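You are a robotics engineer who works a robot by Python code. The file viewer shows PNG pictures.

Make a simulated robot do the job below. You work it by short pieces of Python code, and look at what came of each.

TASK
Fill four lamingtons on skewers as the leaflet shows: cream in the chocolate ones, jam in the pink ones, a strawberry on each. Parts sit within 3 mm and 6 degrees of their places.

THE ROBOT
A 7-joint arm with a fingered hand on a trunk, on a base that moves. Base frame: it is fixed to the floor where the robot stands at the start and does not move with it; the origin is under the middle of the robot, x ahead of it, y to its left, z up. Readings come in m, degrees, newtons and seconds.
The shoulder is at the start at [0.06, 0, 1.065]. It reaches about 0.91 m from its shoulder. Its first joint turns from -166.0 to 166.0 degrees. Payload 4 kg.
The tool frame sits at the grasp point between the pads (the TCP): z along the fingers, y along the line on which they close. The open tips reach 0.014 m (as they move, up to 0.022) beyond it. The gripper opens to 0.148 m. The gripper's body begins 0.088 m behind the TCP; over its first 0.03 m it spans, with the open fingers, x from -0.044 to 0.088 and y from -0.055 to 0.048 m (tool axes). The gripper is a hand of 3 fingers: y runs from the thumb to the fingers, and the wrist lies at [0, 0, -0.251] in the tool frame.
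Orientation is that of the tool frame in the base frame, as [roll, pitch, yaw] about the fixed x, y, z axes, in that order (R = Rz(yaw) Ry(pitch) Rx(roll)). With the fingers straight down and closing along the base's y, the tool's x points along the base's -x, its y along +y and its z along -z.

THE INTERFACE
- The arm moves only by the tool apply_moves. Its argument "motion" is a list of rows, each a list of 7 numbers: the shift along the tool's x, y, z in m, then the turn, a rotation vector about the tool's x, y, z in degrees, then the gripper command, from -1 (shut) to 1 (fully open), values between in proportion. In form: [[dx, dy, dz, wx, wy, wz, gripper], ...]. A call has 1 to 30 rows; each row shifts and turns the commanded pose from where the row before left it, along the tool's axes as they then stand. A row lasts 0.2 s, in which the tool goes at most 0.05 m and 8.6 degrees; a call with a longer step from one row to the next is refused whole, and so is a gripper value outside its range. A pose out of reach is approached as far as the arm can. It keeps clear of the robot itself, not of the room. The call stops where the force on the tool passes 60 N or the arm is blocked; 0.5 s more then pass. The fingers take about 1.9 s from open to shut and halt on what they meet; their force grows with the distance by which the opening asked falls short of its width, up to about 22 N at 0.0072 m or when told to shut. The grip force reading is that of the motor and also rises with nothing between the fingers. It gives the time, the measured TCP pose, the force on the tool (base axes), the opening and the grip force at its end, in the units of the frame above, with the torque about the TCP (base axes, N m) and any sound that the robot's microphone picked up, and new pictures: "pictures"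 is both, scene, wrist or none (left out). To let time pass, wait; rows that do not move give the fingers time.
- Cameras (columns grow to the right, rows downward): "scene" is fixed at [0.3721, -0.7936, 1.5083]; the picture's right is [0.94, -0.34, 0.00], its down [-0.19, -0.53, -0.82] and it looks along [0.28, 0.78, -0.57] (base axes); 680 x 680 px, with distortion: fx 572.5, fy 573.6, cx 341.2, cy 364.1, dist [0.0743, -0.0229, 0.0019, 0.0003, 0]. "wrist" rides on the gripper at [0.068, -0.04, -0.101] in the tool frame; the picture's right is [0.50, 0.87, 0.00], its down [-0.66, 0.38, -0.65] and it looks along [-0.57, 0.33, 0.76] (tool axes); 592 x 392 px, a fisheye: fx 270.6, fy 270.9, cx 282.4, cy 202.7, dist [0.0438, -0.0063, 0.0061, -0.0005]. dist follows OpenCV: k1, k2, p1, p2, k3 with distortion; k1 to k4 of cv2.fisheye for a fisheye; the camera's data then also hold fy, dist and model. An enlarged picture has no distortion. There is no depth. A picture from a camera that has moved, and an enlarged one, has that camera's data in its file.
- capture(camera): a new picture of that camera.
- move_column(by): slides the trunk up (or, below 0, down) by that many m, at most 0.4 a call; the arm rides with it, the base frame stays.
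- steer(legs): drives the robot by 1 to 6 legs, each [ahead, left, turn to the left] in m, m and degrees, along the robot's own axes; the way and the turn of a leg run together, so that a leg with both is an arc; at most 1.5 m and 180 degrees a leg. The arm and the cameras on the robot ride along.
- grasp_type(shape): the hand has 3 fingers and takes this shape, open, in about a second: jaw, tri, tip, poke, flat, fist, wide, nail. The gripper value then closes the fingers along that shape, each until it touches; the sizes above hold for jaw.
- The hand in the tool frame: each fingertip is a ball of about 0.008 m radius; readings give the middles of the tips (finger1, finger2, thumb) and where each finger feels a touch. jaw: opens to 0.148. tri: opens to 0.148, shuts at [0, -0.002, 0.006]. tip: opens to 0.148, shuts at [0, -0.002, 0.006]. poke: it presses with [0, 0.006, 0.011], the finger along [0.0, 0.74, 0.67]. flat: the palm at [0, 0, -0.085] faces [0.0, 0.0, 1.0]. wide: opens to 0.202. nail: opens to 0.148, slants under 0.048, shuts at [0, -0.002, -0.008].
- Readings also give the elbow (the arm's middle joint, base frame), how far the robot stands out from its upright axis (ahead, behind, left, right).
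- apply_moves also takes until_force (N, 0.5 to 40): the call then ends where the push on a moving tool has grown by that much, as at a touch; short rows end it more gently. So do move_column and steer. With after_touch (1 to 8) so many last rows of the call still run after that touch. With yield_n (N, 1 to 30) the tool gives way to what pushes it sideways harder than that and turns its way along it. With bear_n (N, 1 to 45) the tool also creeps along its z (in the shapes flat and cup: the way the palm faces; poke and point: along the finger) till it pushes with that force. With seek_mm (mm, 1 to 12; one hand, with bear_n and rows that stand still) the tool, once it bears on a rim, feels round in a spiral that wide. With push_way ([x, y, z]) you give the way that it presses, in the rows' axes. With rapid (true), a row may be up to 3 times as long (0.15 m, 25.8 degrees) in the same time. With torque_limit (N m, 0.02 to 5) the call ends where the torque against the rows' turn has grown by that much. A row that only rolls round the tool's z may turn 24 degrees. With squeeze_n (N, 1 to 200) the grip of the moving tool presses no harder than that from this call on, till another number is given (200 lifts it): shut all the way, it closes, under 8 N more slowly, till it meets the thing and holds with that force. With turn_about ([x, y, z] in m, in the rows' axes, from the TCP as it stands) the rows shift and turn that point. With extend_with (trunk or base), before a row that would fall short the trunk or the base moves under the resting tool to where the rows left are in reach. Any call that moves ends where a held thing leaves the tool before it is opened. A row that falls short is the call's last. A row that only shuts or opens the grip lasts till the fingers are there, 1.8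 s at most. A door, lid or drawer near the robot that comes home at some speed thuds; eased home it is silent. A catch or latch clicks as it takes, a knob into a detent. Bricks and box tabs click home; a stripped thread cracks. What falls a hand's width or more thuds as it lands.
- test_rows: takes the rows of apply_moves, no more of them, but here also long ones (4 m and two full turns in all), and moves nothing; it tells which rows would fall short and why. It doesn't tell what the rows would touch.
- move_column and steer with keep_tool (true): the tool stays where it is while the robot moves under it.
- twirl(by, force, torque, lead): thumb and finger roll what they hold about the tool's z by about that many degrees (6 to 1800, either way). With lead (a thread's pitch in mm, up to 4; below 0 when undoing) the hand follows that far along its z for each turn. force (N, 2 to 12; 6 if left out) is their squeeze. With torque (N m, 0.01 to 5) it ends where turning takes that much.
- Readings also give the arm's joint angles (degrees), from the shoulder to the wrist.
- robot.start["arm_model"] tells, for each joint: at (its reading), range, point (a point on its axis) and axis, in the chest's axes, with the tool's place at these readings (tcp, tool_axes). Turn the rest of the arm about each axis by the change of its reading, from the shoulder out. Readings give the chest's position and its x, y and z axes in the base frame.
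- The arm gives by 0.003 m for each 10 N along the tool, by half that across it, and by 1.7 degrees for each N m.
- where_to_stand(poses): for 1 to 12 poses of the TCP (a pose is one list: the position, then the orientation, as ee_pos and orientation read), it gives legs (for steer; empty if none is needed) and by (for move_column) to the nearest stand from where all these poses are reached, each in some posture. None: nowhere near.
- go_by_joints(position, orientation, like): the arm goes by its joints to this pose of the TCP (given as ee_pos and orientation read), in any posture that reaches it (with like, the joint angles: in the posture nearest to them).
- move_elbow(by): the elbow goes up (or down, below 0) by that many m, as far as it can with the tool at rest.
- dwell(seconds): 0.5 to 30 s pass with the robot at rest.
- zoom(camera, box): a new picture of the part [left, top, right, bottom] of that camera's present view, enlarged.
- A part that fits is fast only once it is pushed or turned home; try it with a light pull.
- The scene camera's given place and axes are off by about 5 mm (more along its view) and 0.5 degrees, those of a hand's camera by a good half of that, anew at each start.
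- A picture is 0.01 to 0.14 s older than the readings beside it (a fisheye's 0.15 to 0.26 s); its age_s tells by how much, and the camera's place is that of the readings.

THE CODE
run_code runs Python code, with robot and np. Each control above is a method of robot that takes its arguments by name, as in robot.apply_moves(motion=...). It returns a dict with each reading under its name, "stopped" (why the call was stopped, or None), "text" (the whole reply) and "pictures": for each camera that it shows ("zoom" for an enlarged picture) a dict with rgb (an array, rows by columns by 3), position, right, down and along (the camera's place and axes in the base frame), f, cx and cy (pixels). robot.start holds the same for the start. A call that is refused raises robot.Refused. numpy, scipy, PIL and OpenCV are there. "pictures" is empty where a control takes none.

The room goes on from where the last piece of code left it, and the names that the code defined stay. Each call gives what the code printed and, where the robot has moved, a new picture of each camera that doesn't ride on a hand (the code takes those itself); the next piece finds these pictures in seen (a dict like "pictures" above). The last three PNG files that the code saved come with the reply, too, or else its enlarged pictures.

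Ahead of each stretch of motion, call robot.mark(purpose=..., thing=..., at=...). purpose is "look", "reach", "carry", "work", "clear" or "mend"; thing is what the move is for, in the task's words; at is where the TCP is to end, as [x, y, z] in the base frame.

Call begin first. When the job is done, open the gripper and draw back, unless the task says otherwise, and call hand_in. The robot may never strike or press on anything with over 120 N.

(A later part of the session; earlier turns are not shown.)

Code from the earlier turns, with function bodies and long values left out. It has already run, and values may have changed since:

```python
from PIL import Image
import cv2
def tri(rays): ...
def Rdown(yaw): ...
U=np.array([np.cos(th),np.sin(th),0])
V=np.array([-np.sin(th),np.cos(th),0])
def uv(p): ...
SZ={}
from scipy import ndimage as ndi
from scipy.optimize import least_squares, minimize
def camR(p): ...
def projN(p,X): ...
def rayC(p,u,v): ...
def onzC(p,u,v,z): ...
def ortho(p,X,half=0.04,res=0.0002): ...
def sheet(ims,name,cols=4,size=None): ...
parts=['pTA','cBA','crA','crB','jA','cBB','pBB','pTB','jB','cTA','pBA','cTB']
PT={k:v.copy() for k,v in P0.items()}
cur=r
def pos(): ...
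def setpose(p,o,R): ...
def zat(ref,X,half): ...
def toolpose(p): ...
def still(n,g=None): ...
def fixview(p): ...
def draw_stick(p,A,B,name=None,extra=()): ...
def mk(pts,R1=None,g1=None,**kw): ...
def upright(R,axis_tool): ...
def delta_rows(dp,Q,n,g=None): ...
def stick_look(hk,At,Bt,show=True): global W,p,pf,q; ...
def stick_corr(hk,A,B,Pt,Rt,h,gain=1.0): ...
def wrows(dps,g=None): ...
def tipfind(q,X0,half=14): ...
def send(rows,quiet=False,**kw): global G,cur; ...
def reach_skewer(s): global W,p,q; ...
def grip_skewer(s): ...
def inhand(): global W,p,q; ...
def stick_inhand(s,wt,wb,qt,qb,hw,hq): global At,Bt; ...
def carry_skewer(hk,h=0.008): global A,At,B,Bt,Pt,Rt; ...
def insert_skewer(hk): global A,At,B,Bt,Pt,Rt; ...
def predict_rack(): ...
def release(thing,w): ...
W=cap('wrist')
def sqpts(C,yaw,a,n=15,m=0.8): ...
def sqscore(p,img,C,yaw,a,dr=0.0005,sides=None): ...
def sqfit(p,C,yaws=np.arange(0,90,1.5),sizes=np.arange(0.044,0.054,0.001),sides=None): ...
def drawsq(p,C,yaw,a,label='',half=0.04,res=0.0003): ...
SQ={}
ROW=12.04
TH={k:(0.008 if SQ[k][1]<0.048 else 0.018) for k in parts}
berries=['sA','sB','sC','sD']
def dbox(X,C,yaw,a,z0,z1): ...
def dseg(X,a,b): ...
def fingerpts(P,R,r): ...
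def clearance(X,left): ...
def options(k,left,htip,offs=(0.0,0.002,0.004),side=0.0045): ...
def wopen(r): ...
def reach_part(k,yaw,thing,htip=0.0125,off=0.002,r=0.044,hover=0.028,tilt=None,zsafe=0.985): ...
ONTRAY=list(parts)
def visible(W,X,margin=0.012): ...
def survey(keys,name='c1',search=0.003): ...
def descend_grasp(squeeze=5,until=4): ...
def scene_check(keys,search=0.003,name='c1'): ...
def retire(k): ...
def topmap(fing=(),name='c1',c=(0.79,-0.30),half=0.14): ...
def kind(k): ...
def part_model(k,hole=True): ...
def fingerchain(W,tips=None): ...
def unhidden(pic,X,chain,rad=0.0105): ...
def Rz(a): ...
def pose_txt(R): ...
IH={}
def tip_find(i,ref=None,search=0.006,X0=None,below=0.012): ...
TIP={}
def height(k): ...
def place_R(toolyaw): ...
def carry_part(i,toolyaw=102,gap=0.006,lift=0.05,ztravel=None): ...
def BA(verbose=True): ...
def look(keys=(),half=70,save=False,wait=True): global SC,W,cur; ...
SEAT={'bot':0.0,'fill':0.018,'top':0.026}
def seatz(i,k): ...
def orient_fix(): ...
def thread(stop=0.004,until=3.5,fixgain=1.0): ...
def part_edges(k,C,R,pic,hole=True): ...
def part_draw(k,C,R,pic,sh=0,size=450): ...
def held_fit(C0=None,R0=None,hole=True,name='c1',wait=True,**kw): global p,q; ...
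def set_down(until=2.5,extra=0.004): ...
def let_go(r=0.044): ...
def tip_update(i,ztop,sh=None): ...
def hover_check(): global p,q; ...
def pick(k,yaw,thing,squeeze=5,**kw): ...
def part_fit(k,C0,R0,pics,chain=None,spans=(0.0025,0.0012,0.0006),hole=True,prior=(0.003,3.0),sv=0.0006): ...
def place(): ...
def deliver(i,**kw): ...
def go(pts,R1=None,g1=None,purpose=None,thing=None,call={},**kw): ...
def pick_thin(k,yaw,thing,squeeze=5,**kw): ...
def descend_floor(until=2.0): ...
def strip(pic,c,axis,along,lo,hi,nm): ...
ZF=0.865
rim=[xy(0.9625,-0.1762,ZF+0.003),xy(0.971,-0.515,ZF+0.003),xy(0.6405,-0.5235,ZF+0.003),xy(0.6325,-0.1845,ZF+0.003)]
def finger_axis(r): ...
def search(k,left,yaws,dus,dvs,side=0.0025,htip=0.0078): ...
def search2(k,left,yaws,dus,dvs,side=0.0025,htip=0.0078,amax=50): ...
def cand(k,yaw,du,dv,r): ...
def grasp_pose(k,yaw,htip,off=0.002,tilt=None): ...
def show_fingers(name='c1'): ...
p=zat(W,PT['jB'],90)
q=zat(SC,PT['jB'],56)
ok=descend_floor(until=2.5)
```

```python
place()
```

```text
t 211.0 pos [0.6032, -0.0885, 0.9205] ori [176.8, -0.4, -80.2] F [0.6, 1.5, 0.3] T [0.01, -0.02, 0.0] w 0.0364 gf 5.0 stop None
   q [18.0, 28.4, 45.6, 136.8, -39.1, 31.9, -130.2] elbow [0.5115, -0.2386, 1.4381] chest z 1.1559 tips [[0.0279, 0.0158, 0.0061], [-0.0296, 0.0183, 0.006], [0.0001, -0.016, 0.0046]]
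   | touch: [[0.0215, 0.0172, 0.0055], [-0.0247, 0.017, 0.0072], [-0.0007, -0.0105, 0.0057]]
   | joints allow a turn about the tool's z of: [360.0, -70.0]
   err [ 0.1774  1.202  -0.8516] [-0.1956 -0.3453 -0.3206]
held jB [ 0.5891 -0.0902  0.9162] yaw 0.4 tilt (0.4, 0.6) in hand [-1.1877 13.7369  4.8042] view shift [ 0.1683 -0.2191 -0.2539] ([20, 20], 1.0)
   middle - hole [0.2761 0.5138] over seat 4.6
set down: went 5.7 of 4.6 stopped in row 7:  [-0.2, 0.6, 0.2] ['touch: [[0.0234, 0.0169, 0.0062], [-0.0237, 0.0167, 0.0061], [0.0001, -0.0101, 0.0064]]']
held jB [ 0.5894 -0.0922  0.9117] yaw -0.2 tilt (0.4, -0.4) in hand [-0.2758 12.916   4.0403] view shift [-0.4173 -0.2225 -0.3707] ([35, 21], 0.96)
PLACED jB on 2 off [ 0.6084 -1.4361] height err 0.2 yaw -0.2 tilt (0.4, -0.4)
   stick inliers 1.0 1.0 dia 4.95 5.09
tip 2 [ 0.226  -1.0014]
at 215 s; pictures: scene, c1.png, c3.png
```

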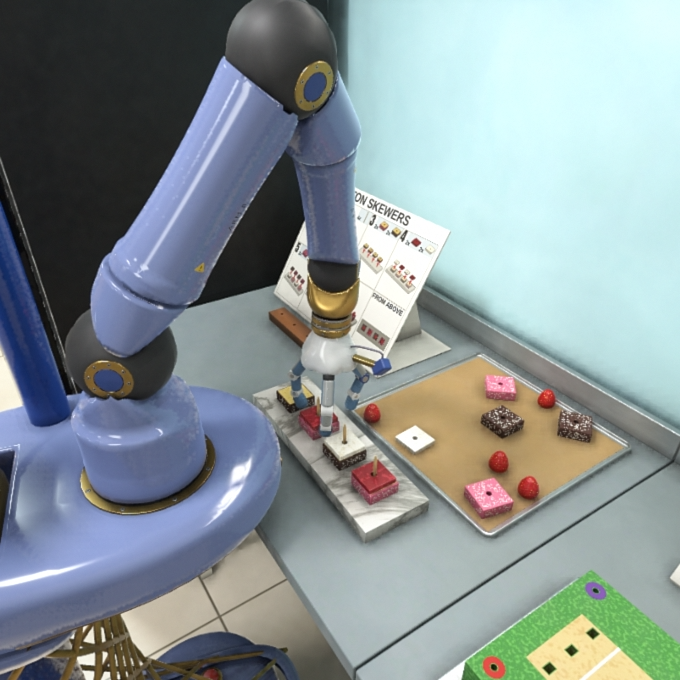

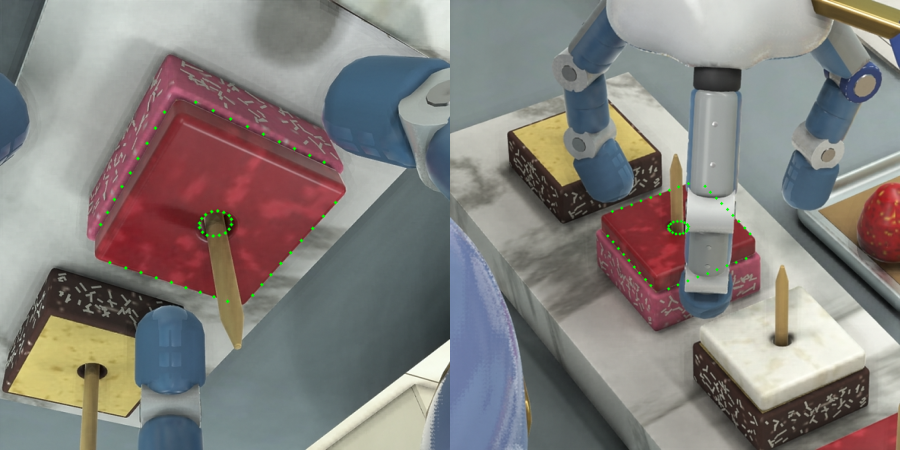

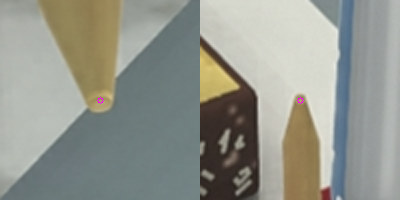

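```python
def pick_thin(k,yaw,thing,squeeze=5,**kw):
    reach_part(k,yaw,thing,htip=0.0075,**kw);hover_check()
    if not descend_floor(2.5):raise RuntimeError('touch on the way down')
    send(still(1,-1),squeeze_n=squeeze,bear_n=2);held_fit(PT[k],Rz(SQ[k][0]),wait=False,spans=(0.004,0.002,0.001,0.0006))
pick_thin('crA',288.2,'cream',off=0.006,r=0.043,hover=0.02)
```

```text
10 rows: every row is in reach
t 217.6 pos [0.7391, -0.157, 0.8997] ori [180.0, -0.1, -72.1] F [0.2, -0.1, -0.1] T [0.03, 0.01, 0.0] w 0.0689 gf 0.1 stop None
   q [27.4, 42.6, 42.2, 116.0, -45.9, 39.3, -153.0] elbow [0.5621, -0.296, 1.3858] chest z 1.1559 tips [[0.0376, 0.0218, 0.0064], [-0.0371, 0.0223, 0.0067], [0.0006, -0.0435, 0.0068]]
   | joints allow a turn about the tool's z of: [360.0, -30.0]
   err [0.2609 0.2809 1.2   ] [-0.0951 -0.031  -0.3   ]
hover crA fit - map [-0.318  -0.4221  1.0581] yaw 18.1 18.2 shift [ 0.532  -0.5041 -0.2397] ([52, 41], 1.0)
wrist(tool axes) [-0.9715  0.119   0.8265] [-0.011  -0.0009  0.1518] sd [0.2249 1.1422 1.3199] scene [-1.6304  2.1647  7.8398] [ 0.4019  0.2182 -0.1537]
rms 0.125 [('pBB', 'w0', 0.39), ('jA', 'w37', 0.38), ('cTB', 'w0', 0.37), ('crB', 'w48', 0.35)]
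   map [-0.2051 -0.0031  0.0341] view [ 0.6312 -0.0586 -0.3263]
down by [ -1.1913   1.4433 -21.2015]
t 220.2 pos [0.7391, -0.1577, 0.879] ori [180.0, -0.1, -72.0] F [0.2, 0.3, 1.1] T [-0.06, 0.03, 0.01] w 0.0689 gf 0.0 stop stopped in row 8: the force on the tool changed by as much as was asked; the commanded pose now lies on the row's line, as far along as the tool got
   q [25.3, 44.8, 39.6, 116.0, -48.5, 37.0, -150.8] elbow [0.5723, -0.2923, 1.3736] chest z 1.1559 tips [[0.037, 0.0207, 0.0061], [-0.0371, 0.0223, 0.0067], [0.0006, -0.0435, 0.0068]]
   | touch: [[0.0368, 0.023, 0.0153], [-0.0384, 0.0215, 0.0147], -]
   | joints allow a turn about the tool's z of: [360.0, -30.0]
   | stopped in row 8: the force on the tool changed by as much as was asked; the commanded pose now lies on the row's line, as far along as the tool got
   err [ 1.3609 -1.9608  0.    ] [-0.0951 -0.0311 -0.2   ]
went 20.399999999999974 of 21.20154910129679
t 222.3 pos [0.7393, -0.1573, 0.8785] ori [180.0, -0.1, -72.0] F [0.9, 0.6, 1.4] T [-0.01, 0.07, 0.0] w 0.0423 gf 5.1 stop None
   q [25.2, 44.9, 39.6, 115.9, -48.5, 36.9, -150.7] elbow [0.5723, -0.2923, 1.3736] chest z 1.1559 tips [[0.0286, 0.0155, 0.006], [-0.0284, 0.0162, 0.0061], [0.0005, -0.0228, 0.0048]]
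   | touch: [[0.024, 0.0157, 0.0077], [-0.0243, 0.017, 0.0084], [0.0001, -0.0155, 0.0047]]
   | joints allow a turn about the tool's z of: [360.0, -30.0]
   err [0. 0. 0.] [-0.0951 -0.0311 -0.2   ]
held crA [ 0.732  -0.1587  0.8746] yaw 6.6 tilt (-0.3, -0.5) in hand [-0.1715  7.3699  4.4526] view shift [-0.1234  0.1613  0.0583] ([40, 35], 0.99)
at 222 s; pictures: scene, c2.png, c1.png
```

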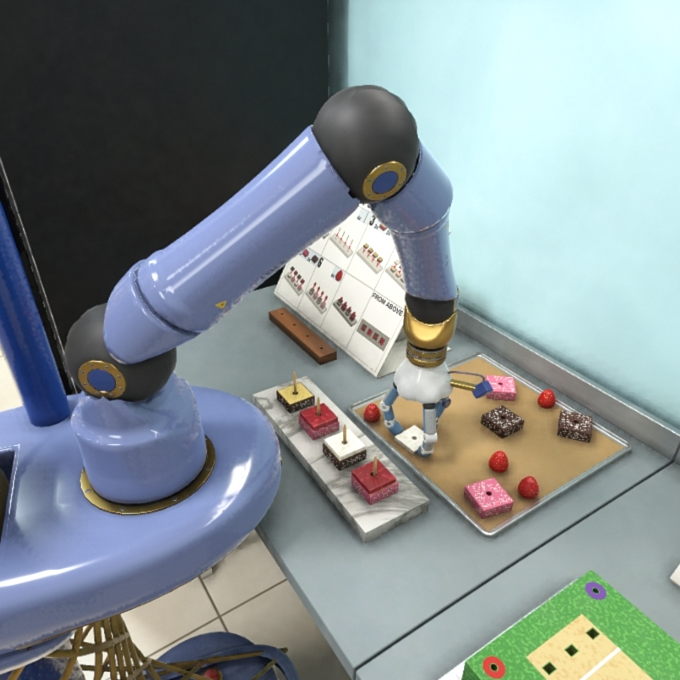

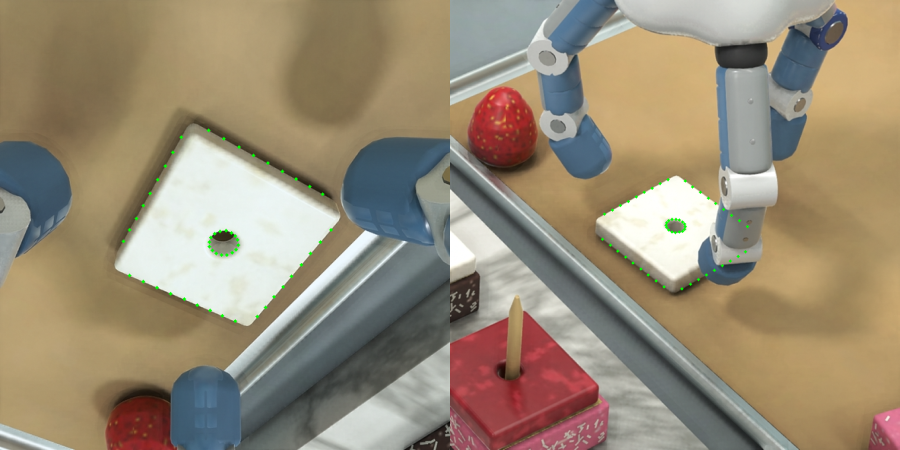

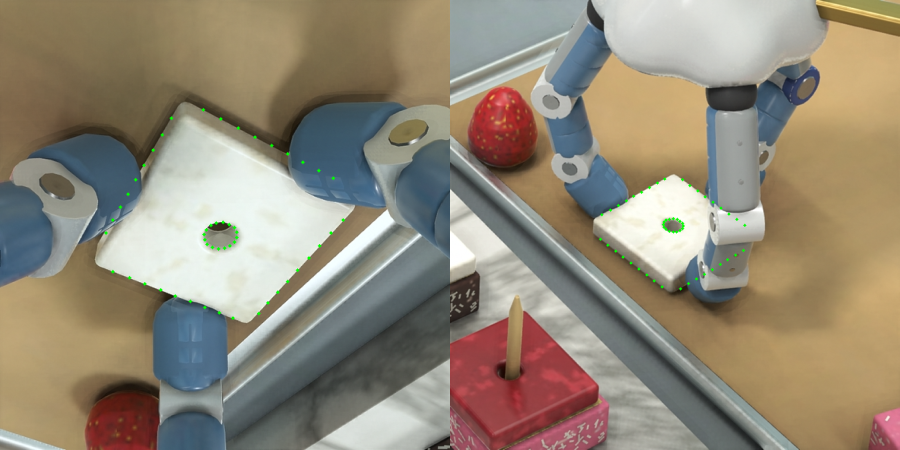

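```python
deliver(1,toolyaw=282,gap=0.008)
```

```text
tip check [-0.147   0.6835  0.6671]
11 rows: every row is in reach
t 225.0 pos [0.5781, -0.0117, 0.9674] ori [179.6, -0.4, -78.9] F [0.7, 0.5, -0.4] T [0.01, 0.0, 0.01] w 0.0411 gf 4.7 stop None
   q [11.0, 22.4, 55.2, 134.3, -31.6, 37.3, -122.7] elbow [0.4794, -0.2052, 1.4586] chest z 1.1559 tips [[0.0288, 0.0163, 0.0055], [-0.029, 0.0169, 0.0059], [0.0005, -0.0228, 0.0048]]
   | touch: [[0.023, 0.0163, 0.006], [-0.0237, 0.017, 0.0058], [0.0, -0.0151, 0.0044]]
   | joints allow a turn about the tool's z of: [360.0, -80.0]
   err [-1.6018  0.1464 -0.2846] [ 0.0439  0.0047 -0.2885]
held crA [ 0.5698 -0.0135  0.9623] yaw -0.2 tilt (-0.7, 0.2) in hand [-0.1236  8.1623  4.6966] view shift [-0.4817 -0.0007 -0.0987] ([41, 23], 0.95)
   hole - tip [-2.4968 -0.3391  6.9959]
t 227.9 pos [0.5818, -0.0088, 0.9188] ori [179.6, -0.5, -78.8] F [0.9, -0.6, -0.1] T [-0.01, 0.0, -0.03] w 0.042 gf 5.1 stop None
   q [1.5, 29.5, 44.7, 134.7, -42.7, 31.1, -113.3] elbow [0.5184, -0.1845, 1.4371] chest z 1.1559 tips [[0.0288, 0.0163, 0.0055], [-0.029, 0.0169, 0.0059], [0.0005, -0.0228, 0.0048]]
   | touch: [[0.0222, 0.0171, 0.006], [-0.0241, 0.0169, 0.0063], [-0.0008, -0.0148, 0.0055]]
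   | joints allow a turn about the tool's z of: [360.0, -80.0]
   err [ 0.609   1.9726 -2.0562] [-0.0542 -0.0149 -0.1885]
held crA [ 0.5737 -0.011   0.9148] yaw -0.3 tilt (-1.1, 0.4) in hand [-0.1979  7.9885  4.4721] view shift [0.0029 0.0292 0.0604] ([23, 21], 0.98)
   middle - hole [1.8173 1.4485] over seat 3.3
set down: went 3.2 of 3.3 stopped in row 6:  [0.0, -0.6, 1.8] ['touch: [[0.0226, 0.0167, 0.0063], [-0.0234, 0.0169, 0.0061], [-0.0004, -0.015, 0.0051]]']
held crA [ 0.5716 -0.0128  0.9114] yaw -0.4 tilt (0.1, -0.2) in hand [-0.0437  7.8979  3.5567] view shift [-0.5539 -0.2426 -0.3433] ([34, 26], 1.0)
PLACED crA on 1 off [-0.3433 -0.2876] height err -0.1 yaw -0.4 tilt (0.1, -0.2)
   stick inliers 1.0 0.2 dia 5.03 5.21
tip 1 [-1.4514  1.0862]
at 232 s; pictures: scene, c1.png, c3.png
```

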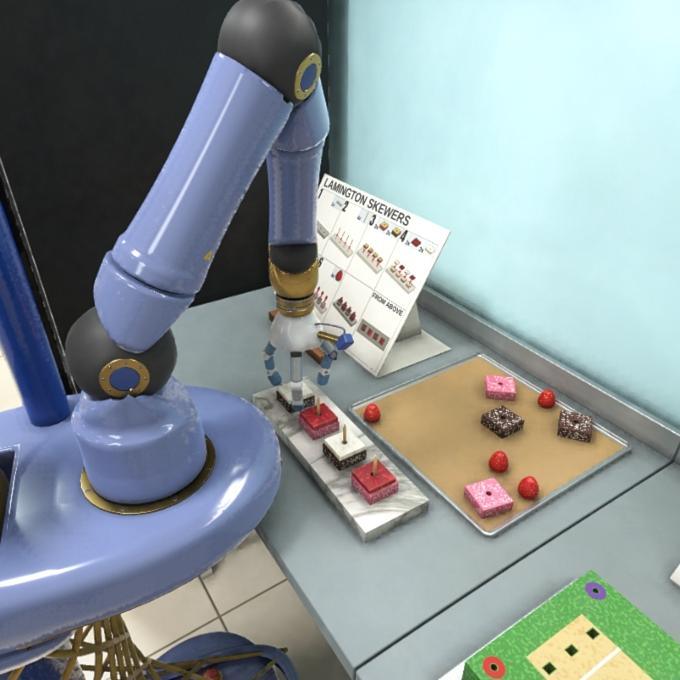

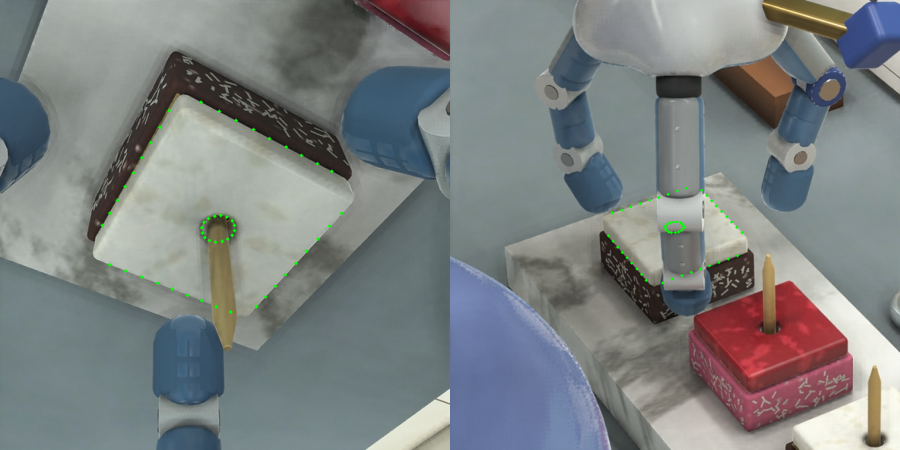

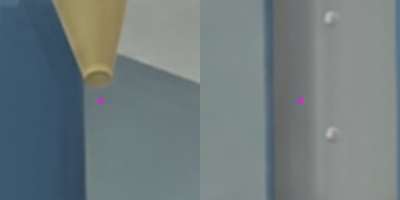

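```python
pw=zat(W,PT['H1']+[0,0,0.05],75);setpose(pw,pw['position']+(IH['Pt']-toolpose(W)[0]),camR(pw));u=projN(pw,TIP[1])+[-1.5,-12]
TIP[1]=onzC(pw,*u,PT['H1'][2]+0.0645);TIP[1][2]=PT['H1'][2]+0.064;print((TIP[1]-PT['H1'])*1e3)
def redness(rgb):
    x=rgb.astype(np.float32);return (x[...,0]-0.75*x[...,1]-0.55*x[...,2])/(x.sum(-1)+30)
def berry_mask(pic,X):
    m=(ndi.gaussian_filter(redness(pic['rgb']),1.0)>0.19);m=ndi.binary_fill_holes(ndi.binary_closing(m,iterations=3));m=ndi.binary_opening(m,iterations=3)
    lab,n=ndi.label(m);u=projN(pic,X).round().astype(int);return lab==lab[u[1],u[0]]
ims=[];BM={}
for k in berries:
    m=berry_mask(SZ[k],PT[k]);BM[k]=m;im=SZ[k]['rgb'].copy();c,_=cv2.findContours(m.astype(np.uint8),cv2.RETR_EXTERNAL,cv2.CHAIN_APPROX_NONE);cv2.drawContours(im,c,-1,(0,255,0),1);ims.append(im[240:440,240:440].repeat(2,0).repeat(2,1))
sheet(ims,'c1')
def dberry(pts,k):
    b=np.array([PT[k][0],PT[k][1],ZF]);return min((np.linalg.norm(pts-b-[0,0,0.012],axis=1)-0.0158).min(),(np.linalg.norm(pts-b-[0,0,0.024],axis=1)-0.011).min())
def top_options(k,left,htip=0.0125,side=0.0035):
    r=(0.025+0.008+side)/0.866+0.001
    for j in range(12):
        yaw=(SQ[k][0]+30*j)%360;R=Rdown(yaw);D=np.array([[0.866,0.5,0],[-0.866,0.5,0],[0,-1,0]])@R.T
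        loc=D@Rz(SQ[k][0]);opp=np.abs(loc[:,:2]).max(1).argmax();out=[]
        for off in (0.002,0.005,0.008,0.011):
            P=PT[k]+D[opp]*off;P[2]=ZF+htip;A=finger_axis(r);pts=np.concatenate([P+A[:,:1]*d+A[:,1:]*np.array([0,0,1]) for d in D])
            c={o:(dbox(pts,PT[o],SQ[o][0],0.05,ZF,ZF+0.0195).min() if o in parts else dberry(pts,o))-0.0085 for o in left if o!=k}
            c['rim']=min(dseg(pts,rim[i],rim[(i+1)%4]).min() for i in range(4))-0.0105;m=min(c,key=c.get);out.append('%s %.1f'%(m,c[m]*1e3))
        if 40<yaw<240:print('  ',k,'yaw %.1f'%yaw,'opposing',['f1','f2','thumb'][opp],'dir',np.round(uv(D[opp]),2),out)
left=ONTRAY+berries
for k in ['cTA','pTB','pTA','cTB']:top_options(k,left);left=[x for x in left if x!=k]
```

```text
[ 0.4636 -0.6383 64.    ]
   cTA yaw 43.7 opposing f1 dir [1.   0.02] ['sD 29.7', 'sD 26.8', 'sD 23.9', 'sD 21.0']
   cTA yaw 73.7 opposing f2 dir [ 0.02 -1.  ] ['pTB 17.2', 'pTB 19.4', 'pTB 21.6', 'pTB 23.6']
   cTA yaw 103.7 opposing thumb dir [-1.   -0.02] ['pTB 15.9', 'pTB 17.9', 'pTB 19.8', 'pTB 21.8']
   cTA yaw 133.7 opposing f1 dir [-0.02  1.  ] ['pTB 28.7', 'pTB 27.6', 'pTB 26.8', 'pTB 26.2']
   cTA yaw 163.7 opposing f2 dir [1.   0.02] ['sD 29.7', 'sD 26.8', 'sD 23.9', 'sD 21.0']
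   cTA yaw 193.7 opposing thumb dir [ 0.02 -1.  ] ['pTB 17.2', 'pTB 19.4', 'pTB 21.6', 'pTB 23.6']
   cTA yaw 223.7 opposing f1 dir [-1.   -0.02] ['pTB 15.9', 'pTB 17.9', 'pTB 19.8', 'pTB 21.8']
   pTB yaw 61.3 opposing thumb dir [-0.75  0.66] ['rim 17.6', 'rim 19.4', 'rim 21.3', 'rim 23.0']
   pTB yaw 91.3 opposing f1 dir [0.66 0.75] ['sD 11.4', 'sD 12.1', 'sD 12.9', 'sD 14.0']
   pTB yaw 121.3 opposing f2 dir [ 0.75 -0.66] ['sD 16.2', 'sD 14.5', 'sD 13.0', 'sD 11.7']
   pTB yaw 151.3 opposing thumb dir [-0.66 -0.75] ['rim 16.7', 'rim 18.4', 'rim 20.1', 'rim 21.8']
   pTB yaw 181.3 opposing f1 dir [-0.75  0.66] ['rim 17.6', 'rim 19.4', 'rim 21.3', 'rim 23.0']
   pTB yaw 211.3 opposing f2 dir [0.66 0.75] ['sD 11.4', 'sD 12.1', 'sD 12.9', 'sD 14.0']
   pTA yaw 60.9 opposing f2 dir [-0.2  -0.98] ['rim -0.4', 'rim -1.0', 'rim -0.7', 'rim 0.4']
   pTA yaw 90.9 opposing thumb dir [-0.98  0.2 ] ['rim -0.5', 'rim -1.0', 'rim -0.6', 'rim 0.6']
   pTA yaw 120.9 opposing f1 dir [0.2  0.98] ['rim 0.8', 'rim 1.2', 'sC 1.5', 'sC 0.5']
   pTA yaw 150.9 opposing f2 dir [ 0.98 -0.2 ] ['sC -7.1', 'sC -9.4', 'sC -11.3', 'sC -13.0']
   pTA yaw 180.9 opposing thumb dir [-0.2  -0.98] ['rim -0.4', 'rim -1.0', 'rim -0.7', 'rim 0.4']
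   pTA yaw 210.9 opposing f1 dir [-0.98  0.2 ] ['rim -0.5', 'rim -1.0', 'rim -0.6', 'rim 0.6']
   cTB yaw 49.7 opposing thumb dir [-0.6  0.8] ['rim -0.5', 'rim 0.2', 'rim 1.1', 'rim 2.1']
   cTB yaw 79.7 opposing f1 dir [0.8 0.6] ['rim 2.0', 'rim 0.6', 'rim -0.5', 'rim -1.0']
   cTB yaw 109.7 opposing f2 dir [ 0.6 -0.8] ['sD 3.4', 'sD 6.0', 'rim 7.4', 'rim 5.9']
   cTB yaw 139.7 opposing thumb dir [-0.8 -0.6] ['rim 1.5', 'rim 3.1', 'rim 4.9', 'rim 6.9']
   cTB yaw 169.7 opposing f1 dir [-0.6  0.8] ['rim -0.5', 'rim 0.2', 'rim 1.1', 'rim 2.1']
   cTB yaw 199.7 opposing f2 dir [0.8 0.6] ['rim 2.0', 'rim 0.6', 'rim -0.5', 'rim -1.0']
   cTB yaw 229.7 opposing thumb dir [ 0.6 -0.8] ['sD 3.4', 'sD 6.0', 'rim 7.4', 'rim 5.9']
at 232 s; pictures: c1.png
```

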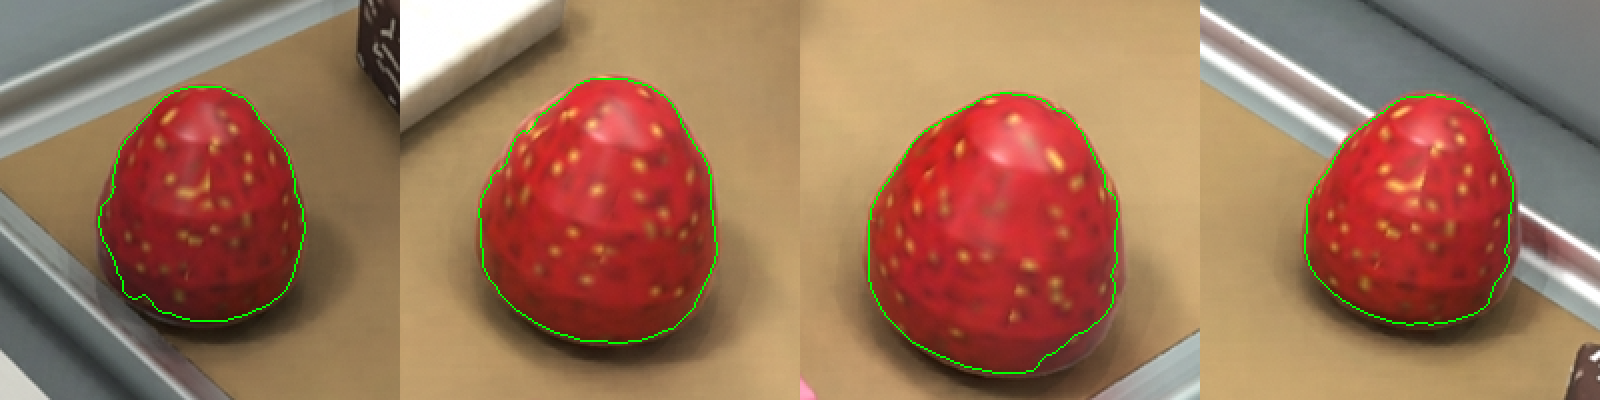

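```python
SEAT['top']=0.0283
pick('cTA',193.7,'chocolate top',hover=0.024,off=0.004,htip=0.0125,r=0.045)
ims=[]
for i in (1,2,3,4):
    T,im=tip_find(i,below=0.012);ims.append(im);print(i,(T-PT['H%d'%i])[:2]*1e3,(TIP[i]-PT['H%d'%i])[:2]*1e3)
sheet(ims,'c3')
```

```text
18 rows: every row is in reach
t 235.6 pos [0.8913, -0.1744, 0.9095] ori [-179.9, 0.0, -166.5] F [-0.1, 0.3, -0.2] T [0.06, 0.02, -0.03] w 0.0722 gf 0.1 stop None
   q [11.1, 54.3, 23.9, 77.1, -24.3, 53.7, -85.1] elbow [0.6198, -0.2478, 1.3265] chest z 1.1559 tips [[0.038, 0.0225, 0.0061], [-0.0391, 0.0225, 0.006], [0.0003, -0.0435, 0.0055]]
   | joints allow a turn about the tool's z of: [300.0, -100.0]
   err [0.3757 0.83   2.    ] [-0.0972 -0.0235 -0.2   ]
hover cTA fit - map [-0.1995  0.2129  0.1621] yaw 13.5 13.7 shift [-0.559   0.0094 -0.3928] ([52, 50], 0.91)
wrist(tool axes) [-0.9658  0.1613  0.8239] [-0.0104 -0.0033  0.1512] sd [0.2177 1.1421 1.3183] scene [-1.6625  2.1298  7.7737] [ 0.4026  0.2216 -0.1554]
rms 0.125 [('pBB', 'w0', 0.39), ('jA', 'w37', 0.38), ('cTB', 'w0', 0.37), ('crB', 'w48', 0.35)]
   map [ 0.0509 -0.0126  0.0394] view [-0.2202  0.1319 -0.4206]
down by [ -0.271   -0.7674 -25.7611]
t 239.6 pos [0.8914, -0.1751, 0.8817] ori [-179.9, 0.0, -166.5] F [0.6, 0.6, 1.0] T [0.01, -0.01, -0.02] w 0.0483 gf 5.2 stop None
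   q [10.7, 56.9, 23.0, 77.0, -25.2, 51.0, -84.8] elbow [0.6274, -0.2478, 1.311] chest z 1.1559 tips [[0.0309, 0.0164, 0.0059], [-0.031, 0.017, 0.0062], [-0.0006, -0.0262, 0.0053]]
   | mean force: [-0.04, 0.19, 0.04]
   | touch: [[0.0251, 0.0169, 0.0064], [-0.0251, 0.0169, 0.0061], [-0.0006, -0.0201, 0.0055]]
   | joints allow a turn about the tool's z of: [300.0, -100.0]
   err [ 0.6152  0.6069 -0.7389] [-0.0972 -0.0235 -0.2   ]
held cTA [ 0.8904 -0.1712  0.885 ] yaw 0.8 tilt (0.7, -0.9) in hand [ 0.0923  4.461  -2.885 ] view shift [ 0.3116 -0.3082 -0.1164] ([44, 38], 0.89)
1 [-0.15 -0.3 ] [ 0.4313 -0.6497]
2 [-0.15 -2.25] [ 0.3659 -1.0379]
3 [-0.45 -1.2 ] [0.5658 1.5063]
4 [-0.3 -1.8] [ 0.5916 -0.4151]
at 240 s; pictures: scene, c2.png, c1.png, c3.png
```

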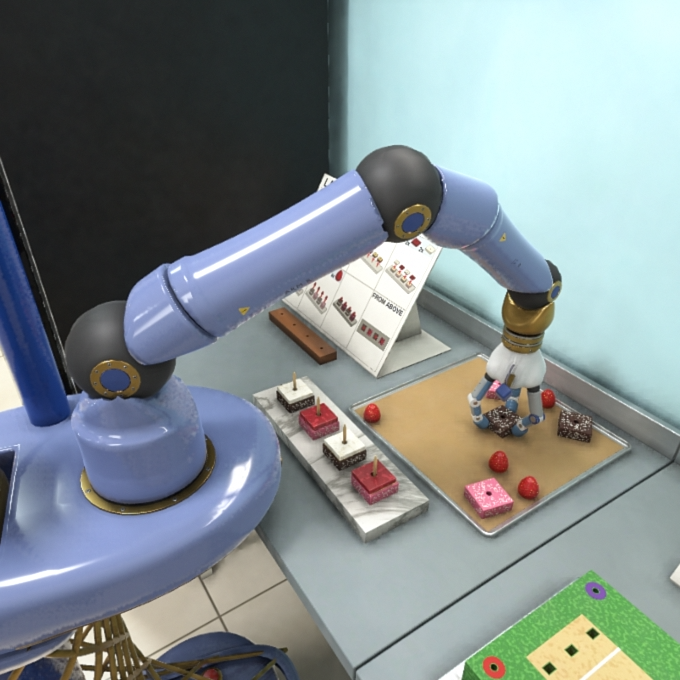

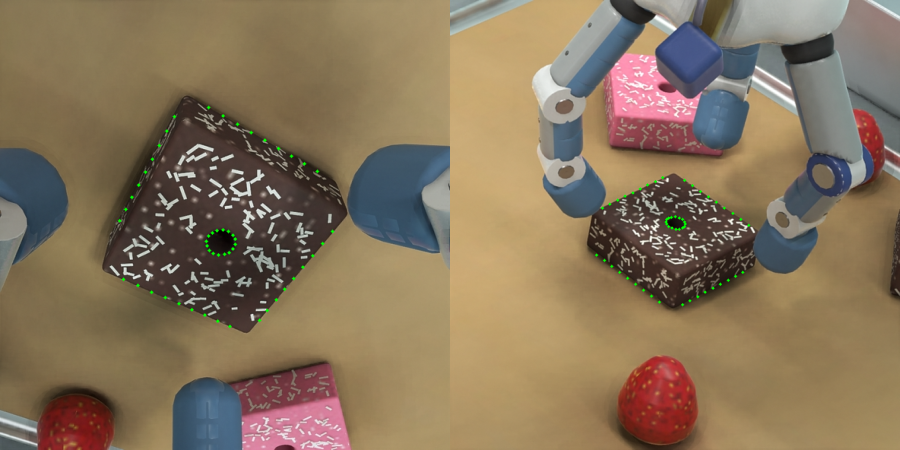

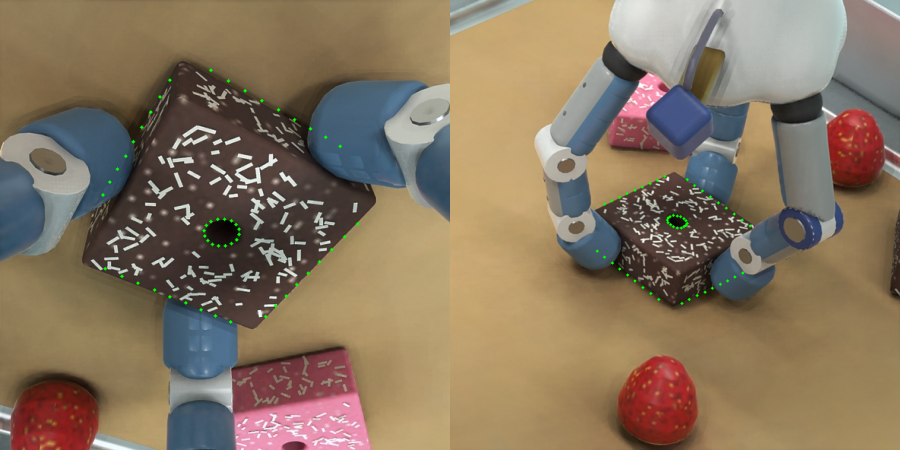

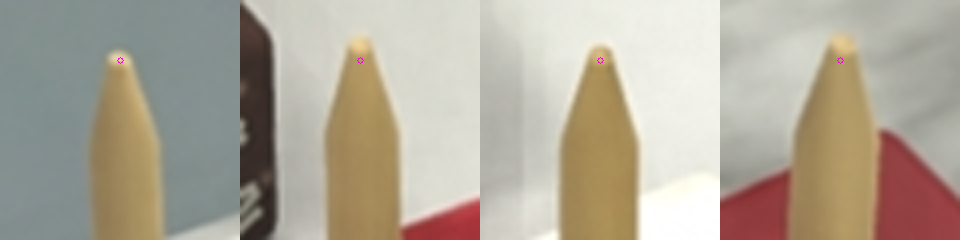

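```python
for i in TIP:TIP[i]=PT['H%d'%i]+[0.0002,-0.0003,0.064]
deliver(3,gap=0.007)
```

```text
tip check [-0.65 -0.9   0.  ]
18 rows: every row is in reach
t 243.7 pos [0.6013, -0.1691, 0.97] ori [-178.7, 0.5, 102.8] F [0.5, 0.1, -0.9] T [-0.01, -0.01, -0.01] w 0.0473 gf 4.5 stop None
   q [0.8, 8.6, 9.6, 141.8, -3.9, 31.0, -0.7] elbow [0.4136, -0.2013, 1.4855] chest z 1.1559 tips [[0.0309, 0.0164, 0.0059], [-0.031, 0.017, 0.0062], [-0.0006, -0.0262, 0.0053]]
   | touch: [[0.0248, 0.017, 0.0062], [-0.0253, 0.0174, 0.0058], [-0.0001, -0.0196, 0.0051]]
   | joints allow a turn about the tool's z of: [180.0, -230.0]
   err [ 0.1655  1.2697 -1.1971] [-0.0422  0.0345  0.0566]
held cTA [ 0.6062 -0.1675  0.972 ] yaw 1.1 tilt (1.1, 1.0) in hand [-0.251   5.4572 -2.8706] view shift [-0.8677  0.0819 -0.4971] ([44, 43], 0.94)
   hole - tip [0.3549 1.4081 5.0514]
t 246.2 pos [0.6009, -0.1706, 0.9316] ori [179.8, 0.0, 101.5] F [0.4, 0.3, -0.5] T [0.01, -0.01, -0.01] w 0.0473 gf 5.0 stop None
   q [0.2, 14.9, 8.0, 144.1, -5.7, 21.1, 1.4] elbow [0.4529, -0.1995, 1.4727] chest z 1.1559 tips [[0.0309, 0.0164, 0.0059], [-0.031, 0.017, 0.0062], [-0.0006, -0.0262, 0.0053]]
   | touch: [[0.0253, 0.0174, 0.0058], [-0.0248, 0.0169, 0.006], [0.0003, -0.0191, 0.0048]]
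   | joints allow a turn about the tool's z of: [240.0, -230.0]
   err [ 0.5876  0.6091 -1.9132] [-0.2139 -0.2237 -0.1485]
held cTA [ 0.6067 -0.17    0.9356] yaw -0.3 tilt (1.0, 0.2) in hand [-0.2069  5.7544 -3.1517] view shift [0.466  0.0859 0.2715] ([28, 25], 0.94)
   middle - hole [ 1.1974 -1.0645] over seat 4.7
set down: went 4.1 of 4.7 stopped in row 7:  [-0.2, -0.3, 0.3] ['touch: [[0.0249, 0.0172, 0.0063], [-0.025, 0.0169, 0.0053], [0.0002, -0.019, 0.0052]]']
held cTA [ 0.605  -0.1675  0.9298] yaw -0.3 tilt (0.0, 0.3) in hand [ 0.6511  6.3727 -2.0061] view shift [-0.0308  0.0804 -0.0366] ([29, 34], 0.94)
PLACED cTA on 3 off [-0.3508  1.4288] height err -1.1 yaw -0.3 tilt (0.0, 0.3)
at 250 s; pictures: scene, c1.png
```

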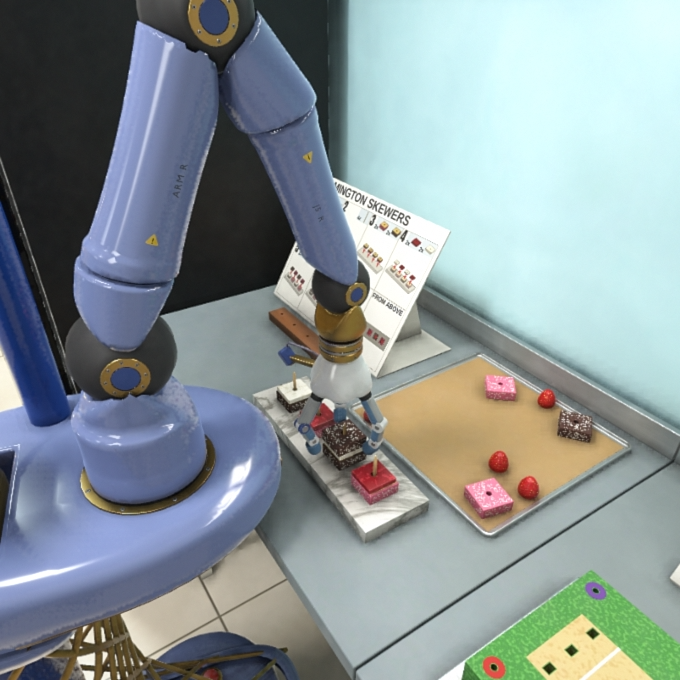

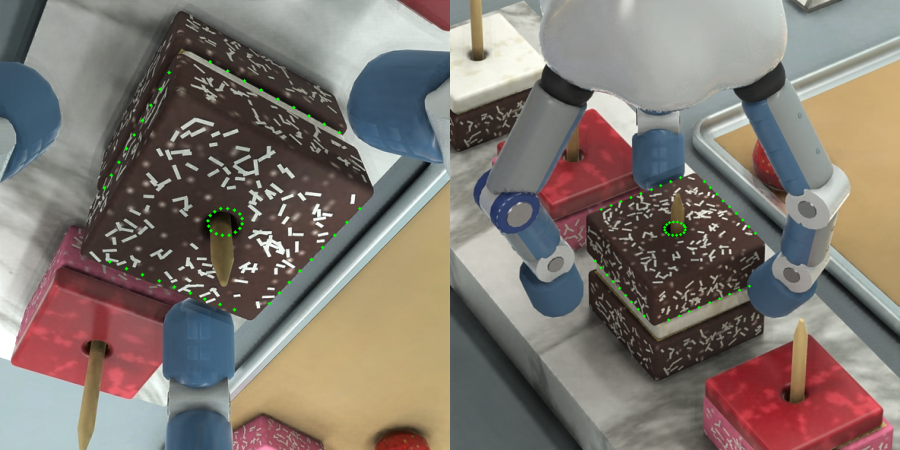

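```python
gx=np.arange(-0.02,0.0201,0.0003);GX,GY=np.meshgrid(gx,gx);GP=np.stack([GX,GY,0*GX],-1)
def tex(pic,C,R,img=None):
    m=projN(pic,C+GP@R.T).astype(np.float32);g=cv2.remap(img,m[...,0],m[...,1],cv2.INTER_LINEAR)
    return cv2.GaussianBlur(g,(0,0),1.2)-cv2.GaussianBlur(g,(0,0),5)
def gray(pic):return pic['rgb'][...,1].astype(np.float32)
TEXREF={}
for k in ('cTA','cTB','pTA','pTB'):TEXREF[k]=tex(SZ[k],onzC(SZ[k],*projN(SZ[k],PT[k]),0.8842),Rz(SQ[k][0]),gray(SZ[k]))
def tex_fit(k,pic,C0,R0,search=0.003):
    ref=TEXREF[k];m=(np.hypot(GX,GY)>0.006);img=gray(pic);best=None
    def sc(x,R):
        t=tex(pic,C0+np.array([x[0],x[1],0])*1e-3,Rz(x[2])@R,img)[m];r=ref[m];t=np.clip(t,-3*t.std(),3*t.std());return -(t*r).mean()/(t.std()*r.std()+1e-9)
    g=np.arange(-search*1e3,search*1e3+0.1,0.75)
    b=min(((sc([a,b_,0],R0@Rz(90*j)),a,b_,j) for a in g for b_ in g for j in range(4)))
    R=R0@Rz(90*b[3]);o=minimize(sc,[b[1],b[2],0],args=(R,),method='Nelder-Mead',options=dict(initial_simplex=np.array([b[1],b[2],0])+np.array([[0,0,0],[.4,0,0],[0,.4,0],[0,0,1]]),xatol=0.02,fatol=1e-4))
    return C0+np.array([o.x[0],o.x[1],0])*1e-3,Rz(o.x[2])@R,-o.fun
def tex_both(k,C0,R0,pw,pq):
    a=tex_fit(k,pw,C0,R0);b=tex_fit(k,pq,C0,R0);X,e=tri([rayC(pw,*projN(pw,a[0])),rayC(pq,*projN(pq,b[0]))])
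    print('   pattern',k,X,'miss',round(e*1e3,2),'ncc',round(a[2],2),round(b[2],2),pose_txt(a[1]),pose_txt(b[1]));return X,a,b
H=PT['H3'];X,a,b=tex_both('cTA',H+[0,0,0.047],Rz(ROW),p,q);print((X-H)*1e3,(a[0]-H)*1e3,(b[0]-H)*1e3)
```

```text
pattern cTA [ 0.6034 -0.1677  0.9312] miss 0.02 ncc 0.96 0.92 yaw -0.2 tilt (0.0, 0.0) yaw -0.2 tilt (0.0, 0.0)
[-1.8766  1.2777 47.1725] [-1.7524  1.1743 47.    ] [-1.8274  1.4535 47.    ]
at 250 s; pictures: none, as the robot has not moved
```

```python
def cross(im,res,d,col):
    n=im.shape[0]//2;c=(int(round(n-d@V/res)),int(round(n-d@U/res)));cv2.drawMarker(im,c,col,cv2.MARKER_CROSS,10,1);cv2.circle(im,c,int(0.004/res),col,1)
ims=[]
Hc=H+[0,0,0.0472]
for pic,c in ((p,Hc),(q,Hc),(SZ['cTA'],onzC(SZ['cTA'],*projN(SZ['cTA'],PT['cTA']),0.8842))):
    im=ortho(pic,c,0.03,0.00015).copy();cross(im,0.00015,np.zeros(3),(0,255,0))
    if pic is not SZ['cTA']:cross(im,0.00015,X-Hc,(255,0,0))
    P,_=sqpts(c,ROW if pic is not SZ['cTA'] else SQ['cTA'][0],0.05,12,1.0);n=im.shape[0]//2
    for Y in P.reshape(-1,3):cv2.circle(im,(int(round(n-(Y-c)@V/0.00015)),int(round(n-(Y-c)@U/0.00015))),1,(0,255,0),-1)
    ims.append(im)
sheet(ims,'c1');Image.fromarray(q['rgb']).save('sz.png');print(PT['cTA'],PT['H3'])
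```

```text
[ 0.89   -0.1714  0.8842] [ 0.6053 -0.169   0.884 ]
at 250 s; pictures: c1.png, sz.png
```

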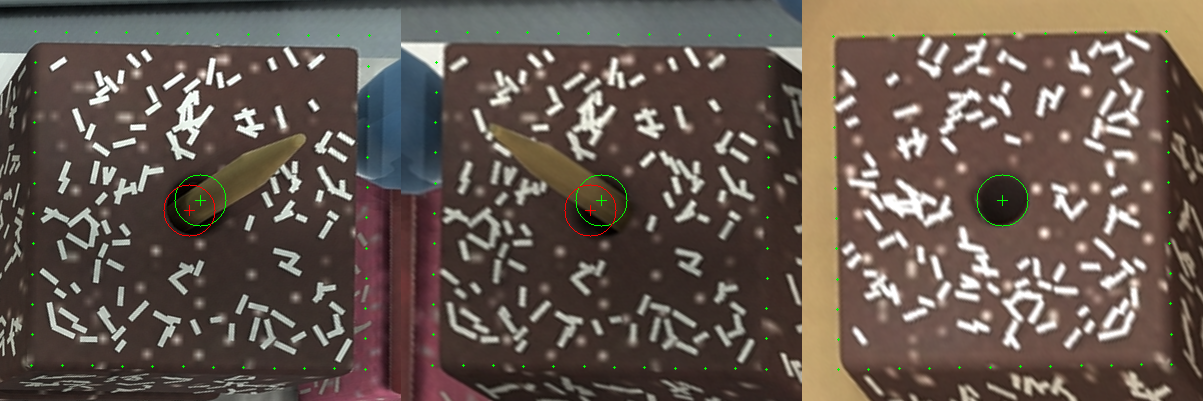

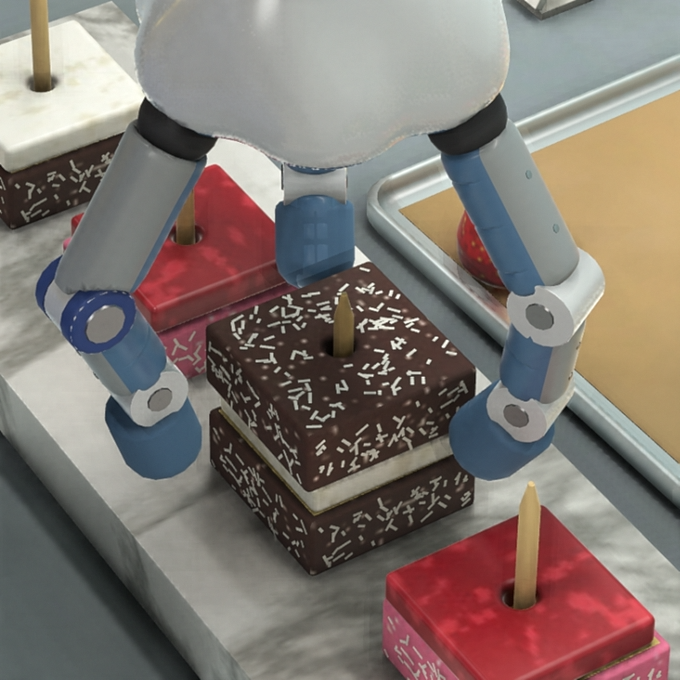

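```python
for k in ('cTA','cTB','pTA','pTB'):
    TH[k]=0.0183;TEXREF[k]=tex(SZ[k],PT[k]+[0,0,0.0012],Rz(SQ[k][0]),gray(SZ[k]))
X,a,b=tex_both('cTA',H+[0,0,0.047],Rz(ROW),p,q);print((X-H)*1e3)
pick('pTB',151.3,'pink top',hover=0.024,off=0.004,htip=0.012,r=0.045)
X,a,b=tex_both('pTB',IH['Cw']+[0,0,0.0012],IH['Rw'],p,q);print((X-IH['Cw'])*1e3)
```

```text
pattern cTA [ 0.6046 -0.1687  0.9312] miss 0.02 ncc 0.96 0.92 yaw -0.2 tilt (0.0, 0.0) yaw -0.2 tilt (0.0, 0.0)
[-0.6799  0.2283 47.1724]
14 rows: every row is in reach
t 253.2 pos [0.9391, -0.0896, 0.9078] ori [-179.9, 0.1, 151.2] F [-0.2, 0.9, -0.3] T [0.0, -0.05, 0.0] w 0.0732 gf 0.1 stop None
   q [-3.6, 63.8, 16.1, 54.7, -16.4, 63.2, -42.8] elbow [0.645, -0.1779, 1.276] chest z 1.1559 tips [[0.0383, 0.022, 0.0053], [-0.0392, 0.0219, 0.006], [0.0004, -0.0441, 0.0058]]
   | joints allow a turn about the tool's z of: [240.0, -140.0]
   err [0.4895 0.5641 0.8   ] [-0.1358 -0.0396 -0.1001]
hover pTB fit - map [-0.3018 -0.2034  0.6964] yaw 61.6 61.3 shift [ 0.399  -0.3509 -0.008 ] ([52, 36], 0.99)
wrist(tool axes) [-1.0009  0.1516  0.8294] [-0.0082 -0.0006  0.1475] sd [0.2132 1.1425 1.3177] scene [-1.5701  2.1437  7.8637] [ 0.4019  0.2158 -0.156 ]
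rms 0.124 [('pBB', 'w0', 0.39), ('jA', 'w37', 0.38), ('cTB', 'w0', 0.37), ('crB', 'w48', 0.35)]
   map [-0.0587  0.0077 -0.0166] view [ 0.3218 -0.1659  0.1949]
down by [ -0.9423  -0.3393 -25.1311]
t 257.3 pos [0.9385, -0.0909, 0.8835] ori [-179.9, 0.1, 151.2] F [0.6, 0.5, 0.6] T [0.01, -0.01, -0.02] w 0.0478 gf 5.4 stop None
   q [-3.6, 65.7, 15.7, 55.5, -16.7, 60.5, -42.6] elbow [0.6481, -0.1763, 1.2604] chest z 1.1559 tips [[0.0313, 0.017, 0.0062], [-0.0306, 0.0162, 0.0053], [0.0001, -0.0258, 0.0056]]
   | mean force: [0.03, -0.2, 0.21]
   | touch: [[0.0247, 0.0174, 0.0052], [-0.0256, 0.0174, 0.0051], [0.0004, -0.0206, 0.0049]]
   | joints allow a turn about the tool's z of: [240.0, -140.0]
   err [ 0.6604 -0.594   1.3511] [-0.1358 -0.0396 -0.1001]
held pTB [ 0.9409 -0.0869  0.885 ] yaw -40.3 tilt (-0.4, -0.8) in hand [-0.379   4.5945 -2.1634] view shift [ 0.142  -0.432  -0.2875] ([43, 30], 0.99)
   pattern pTB [ 0.9417 -0.086   0.8849] miss 0.1 ncc 0.95 0.58 yaw -40.8 tilt (-0.4, -0.8) yaw -40.9 tilt (-0.4, -0.8)
[ 0.8012  0.9012 -0.0916]
at 257 s; pictures: scene, c2.png, c1.png
```

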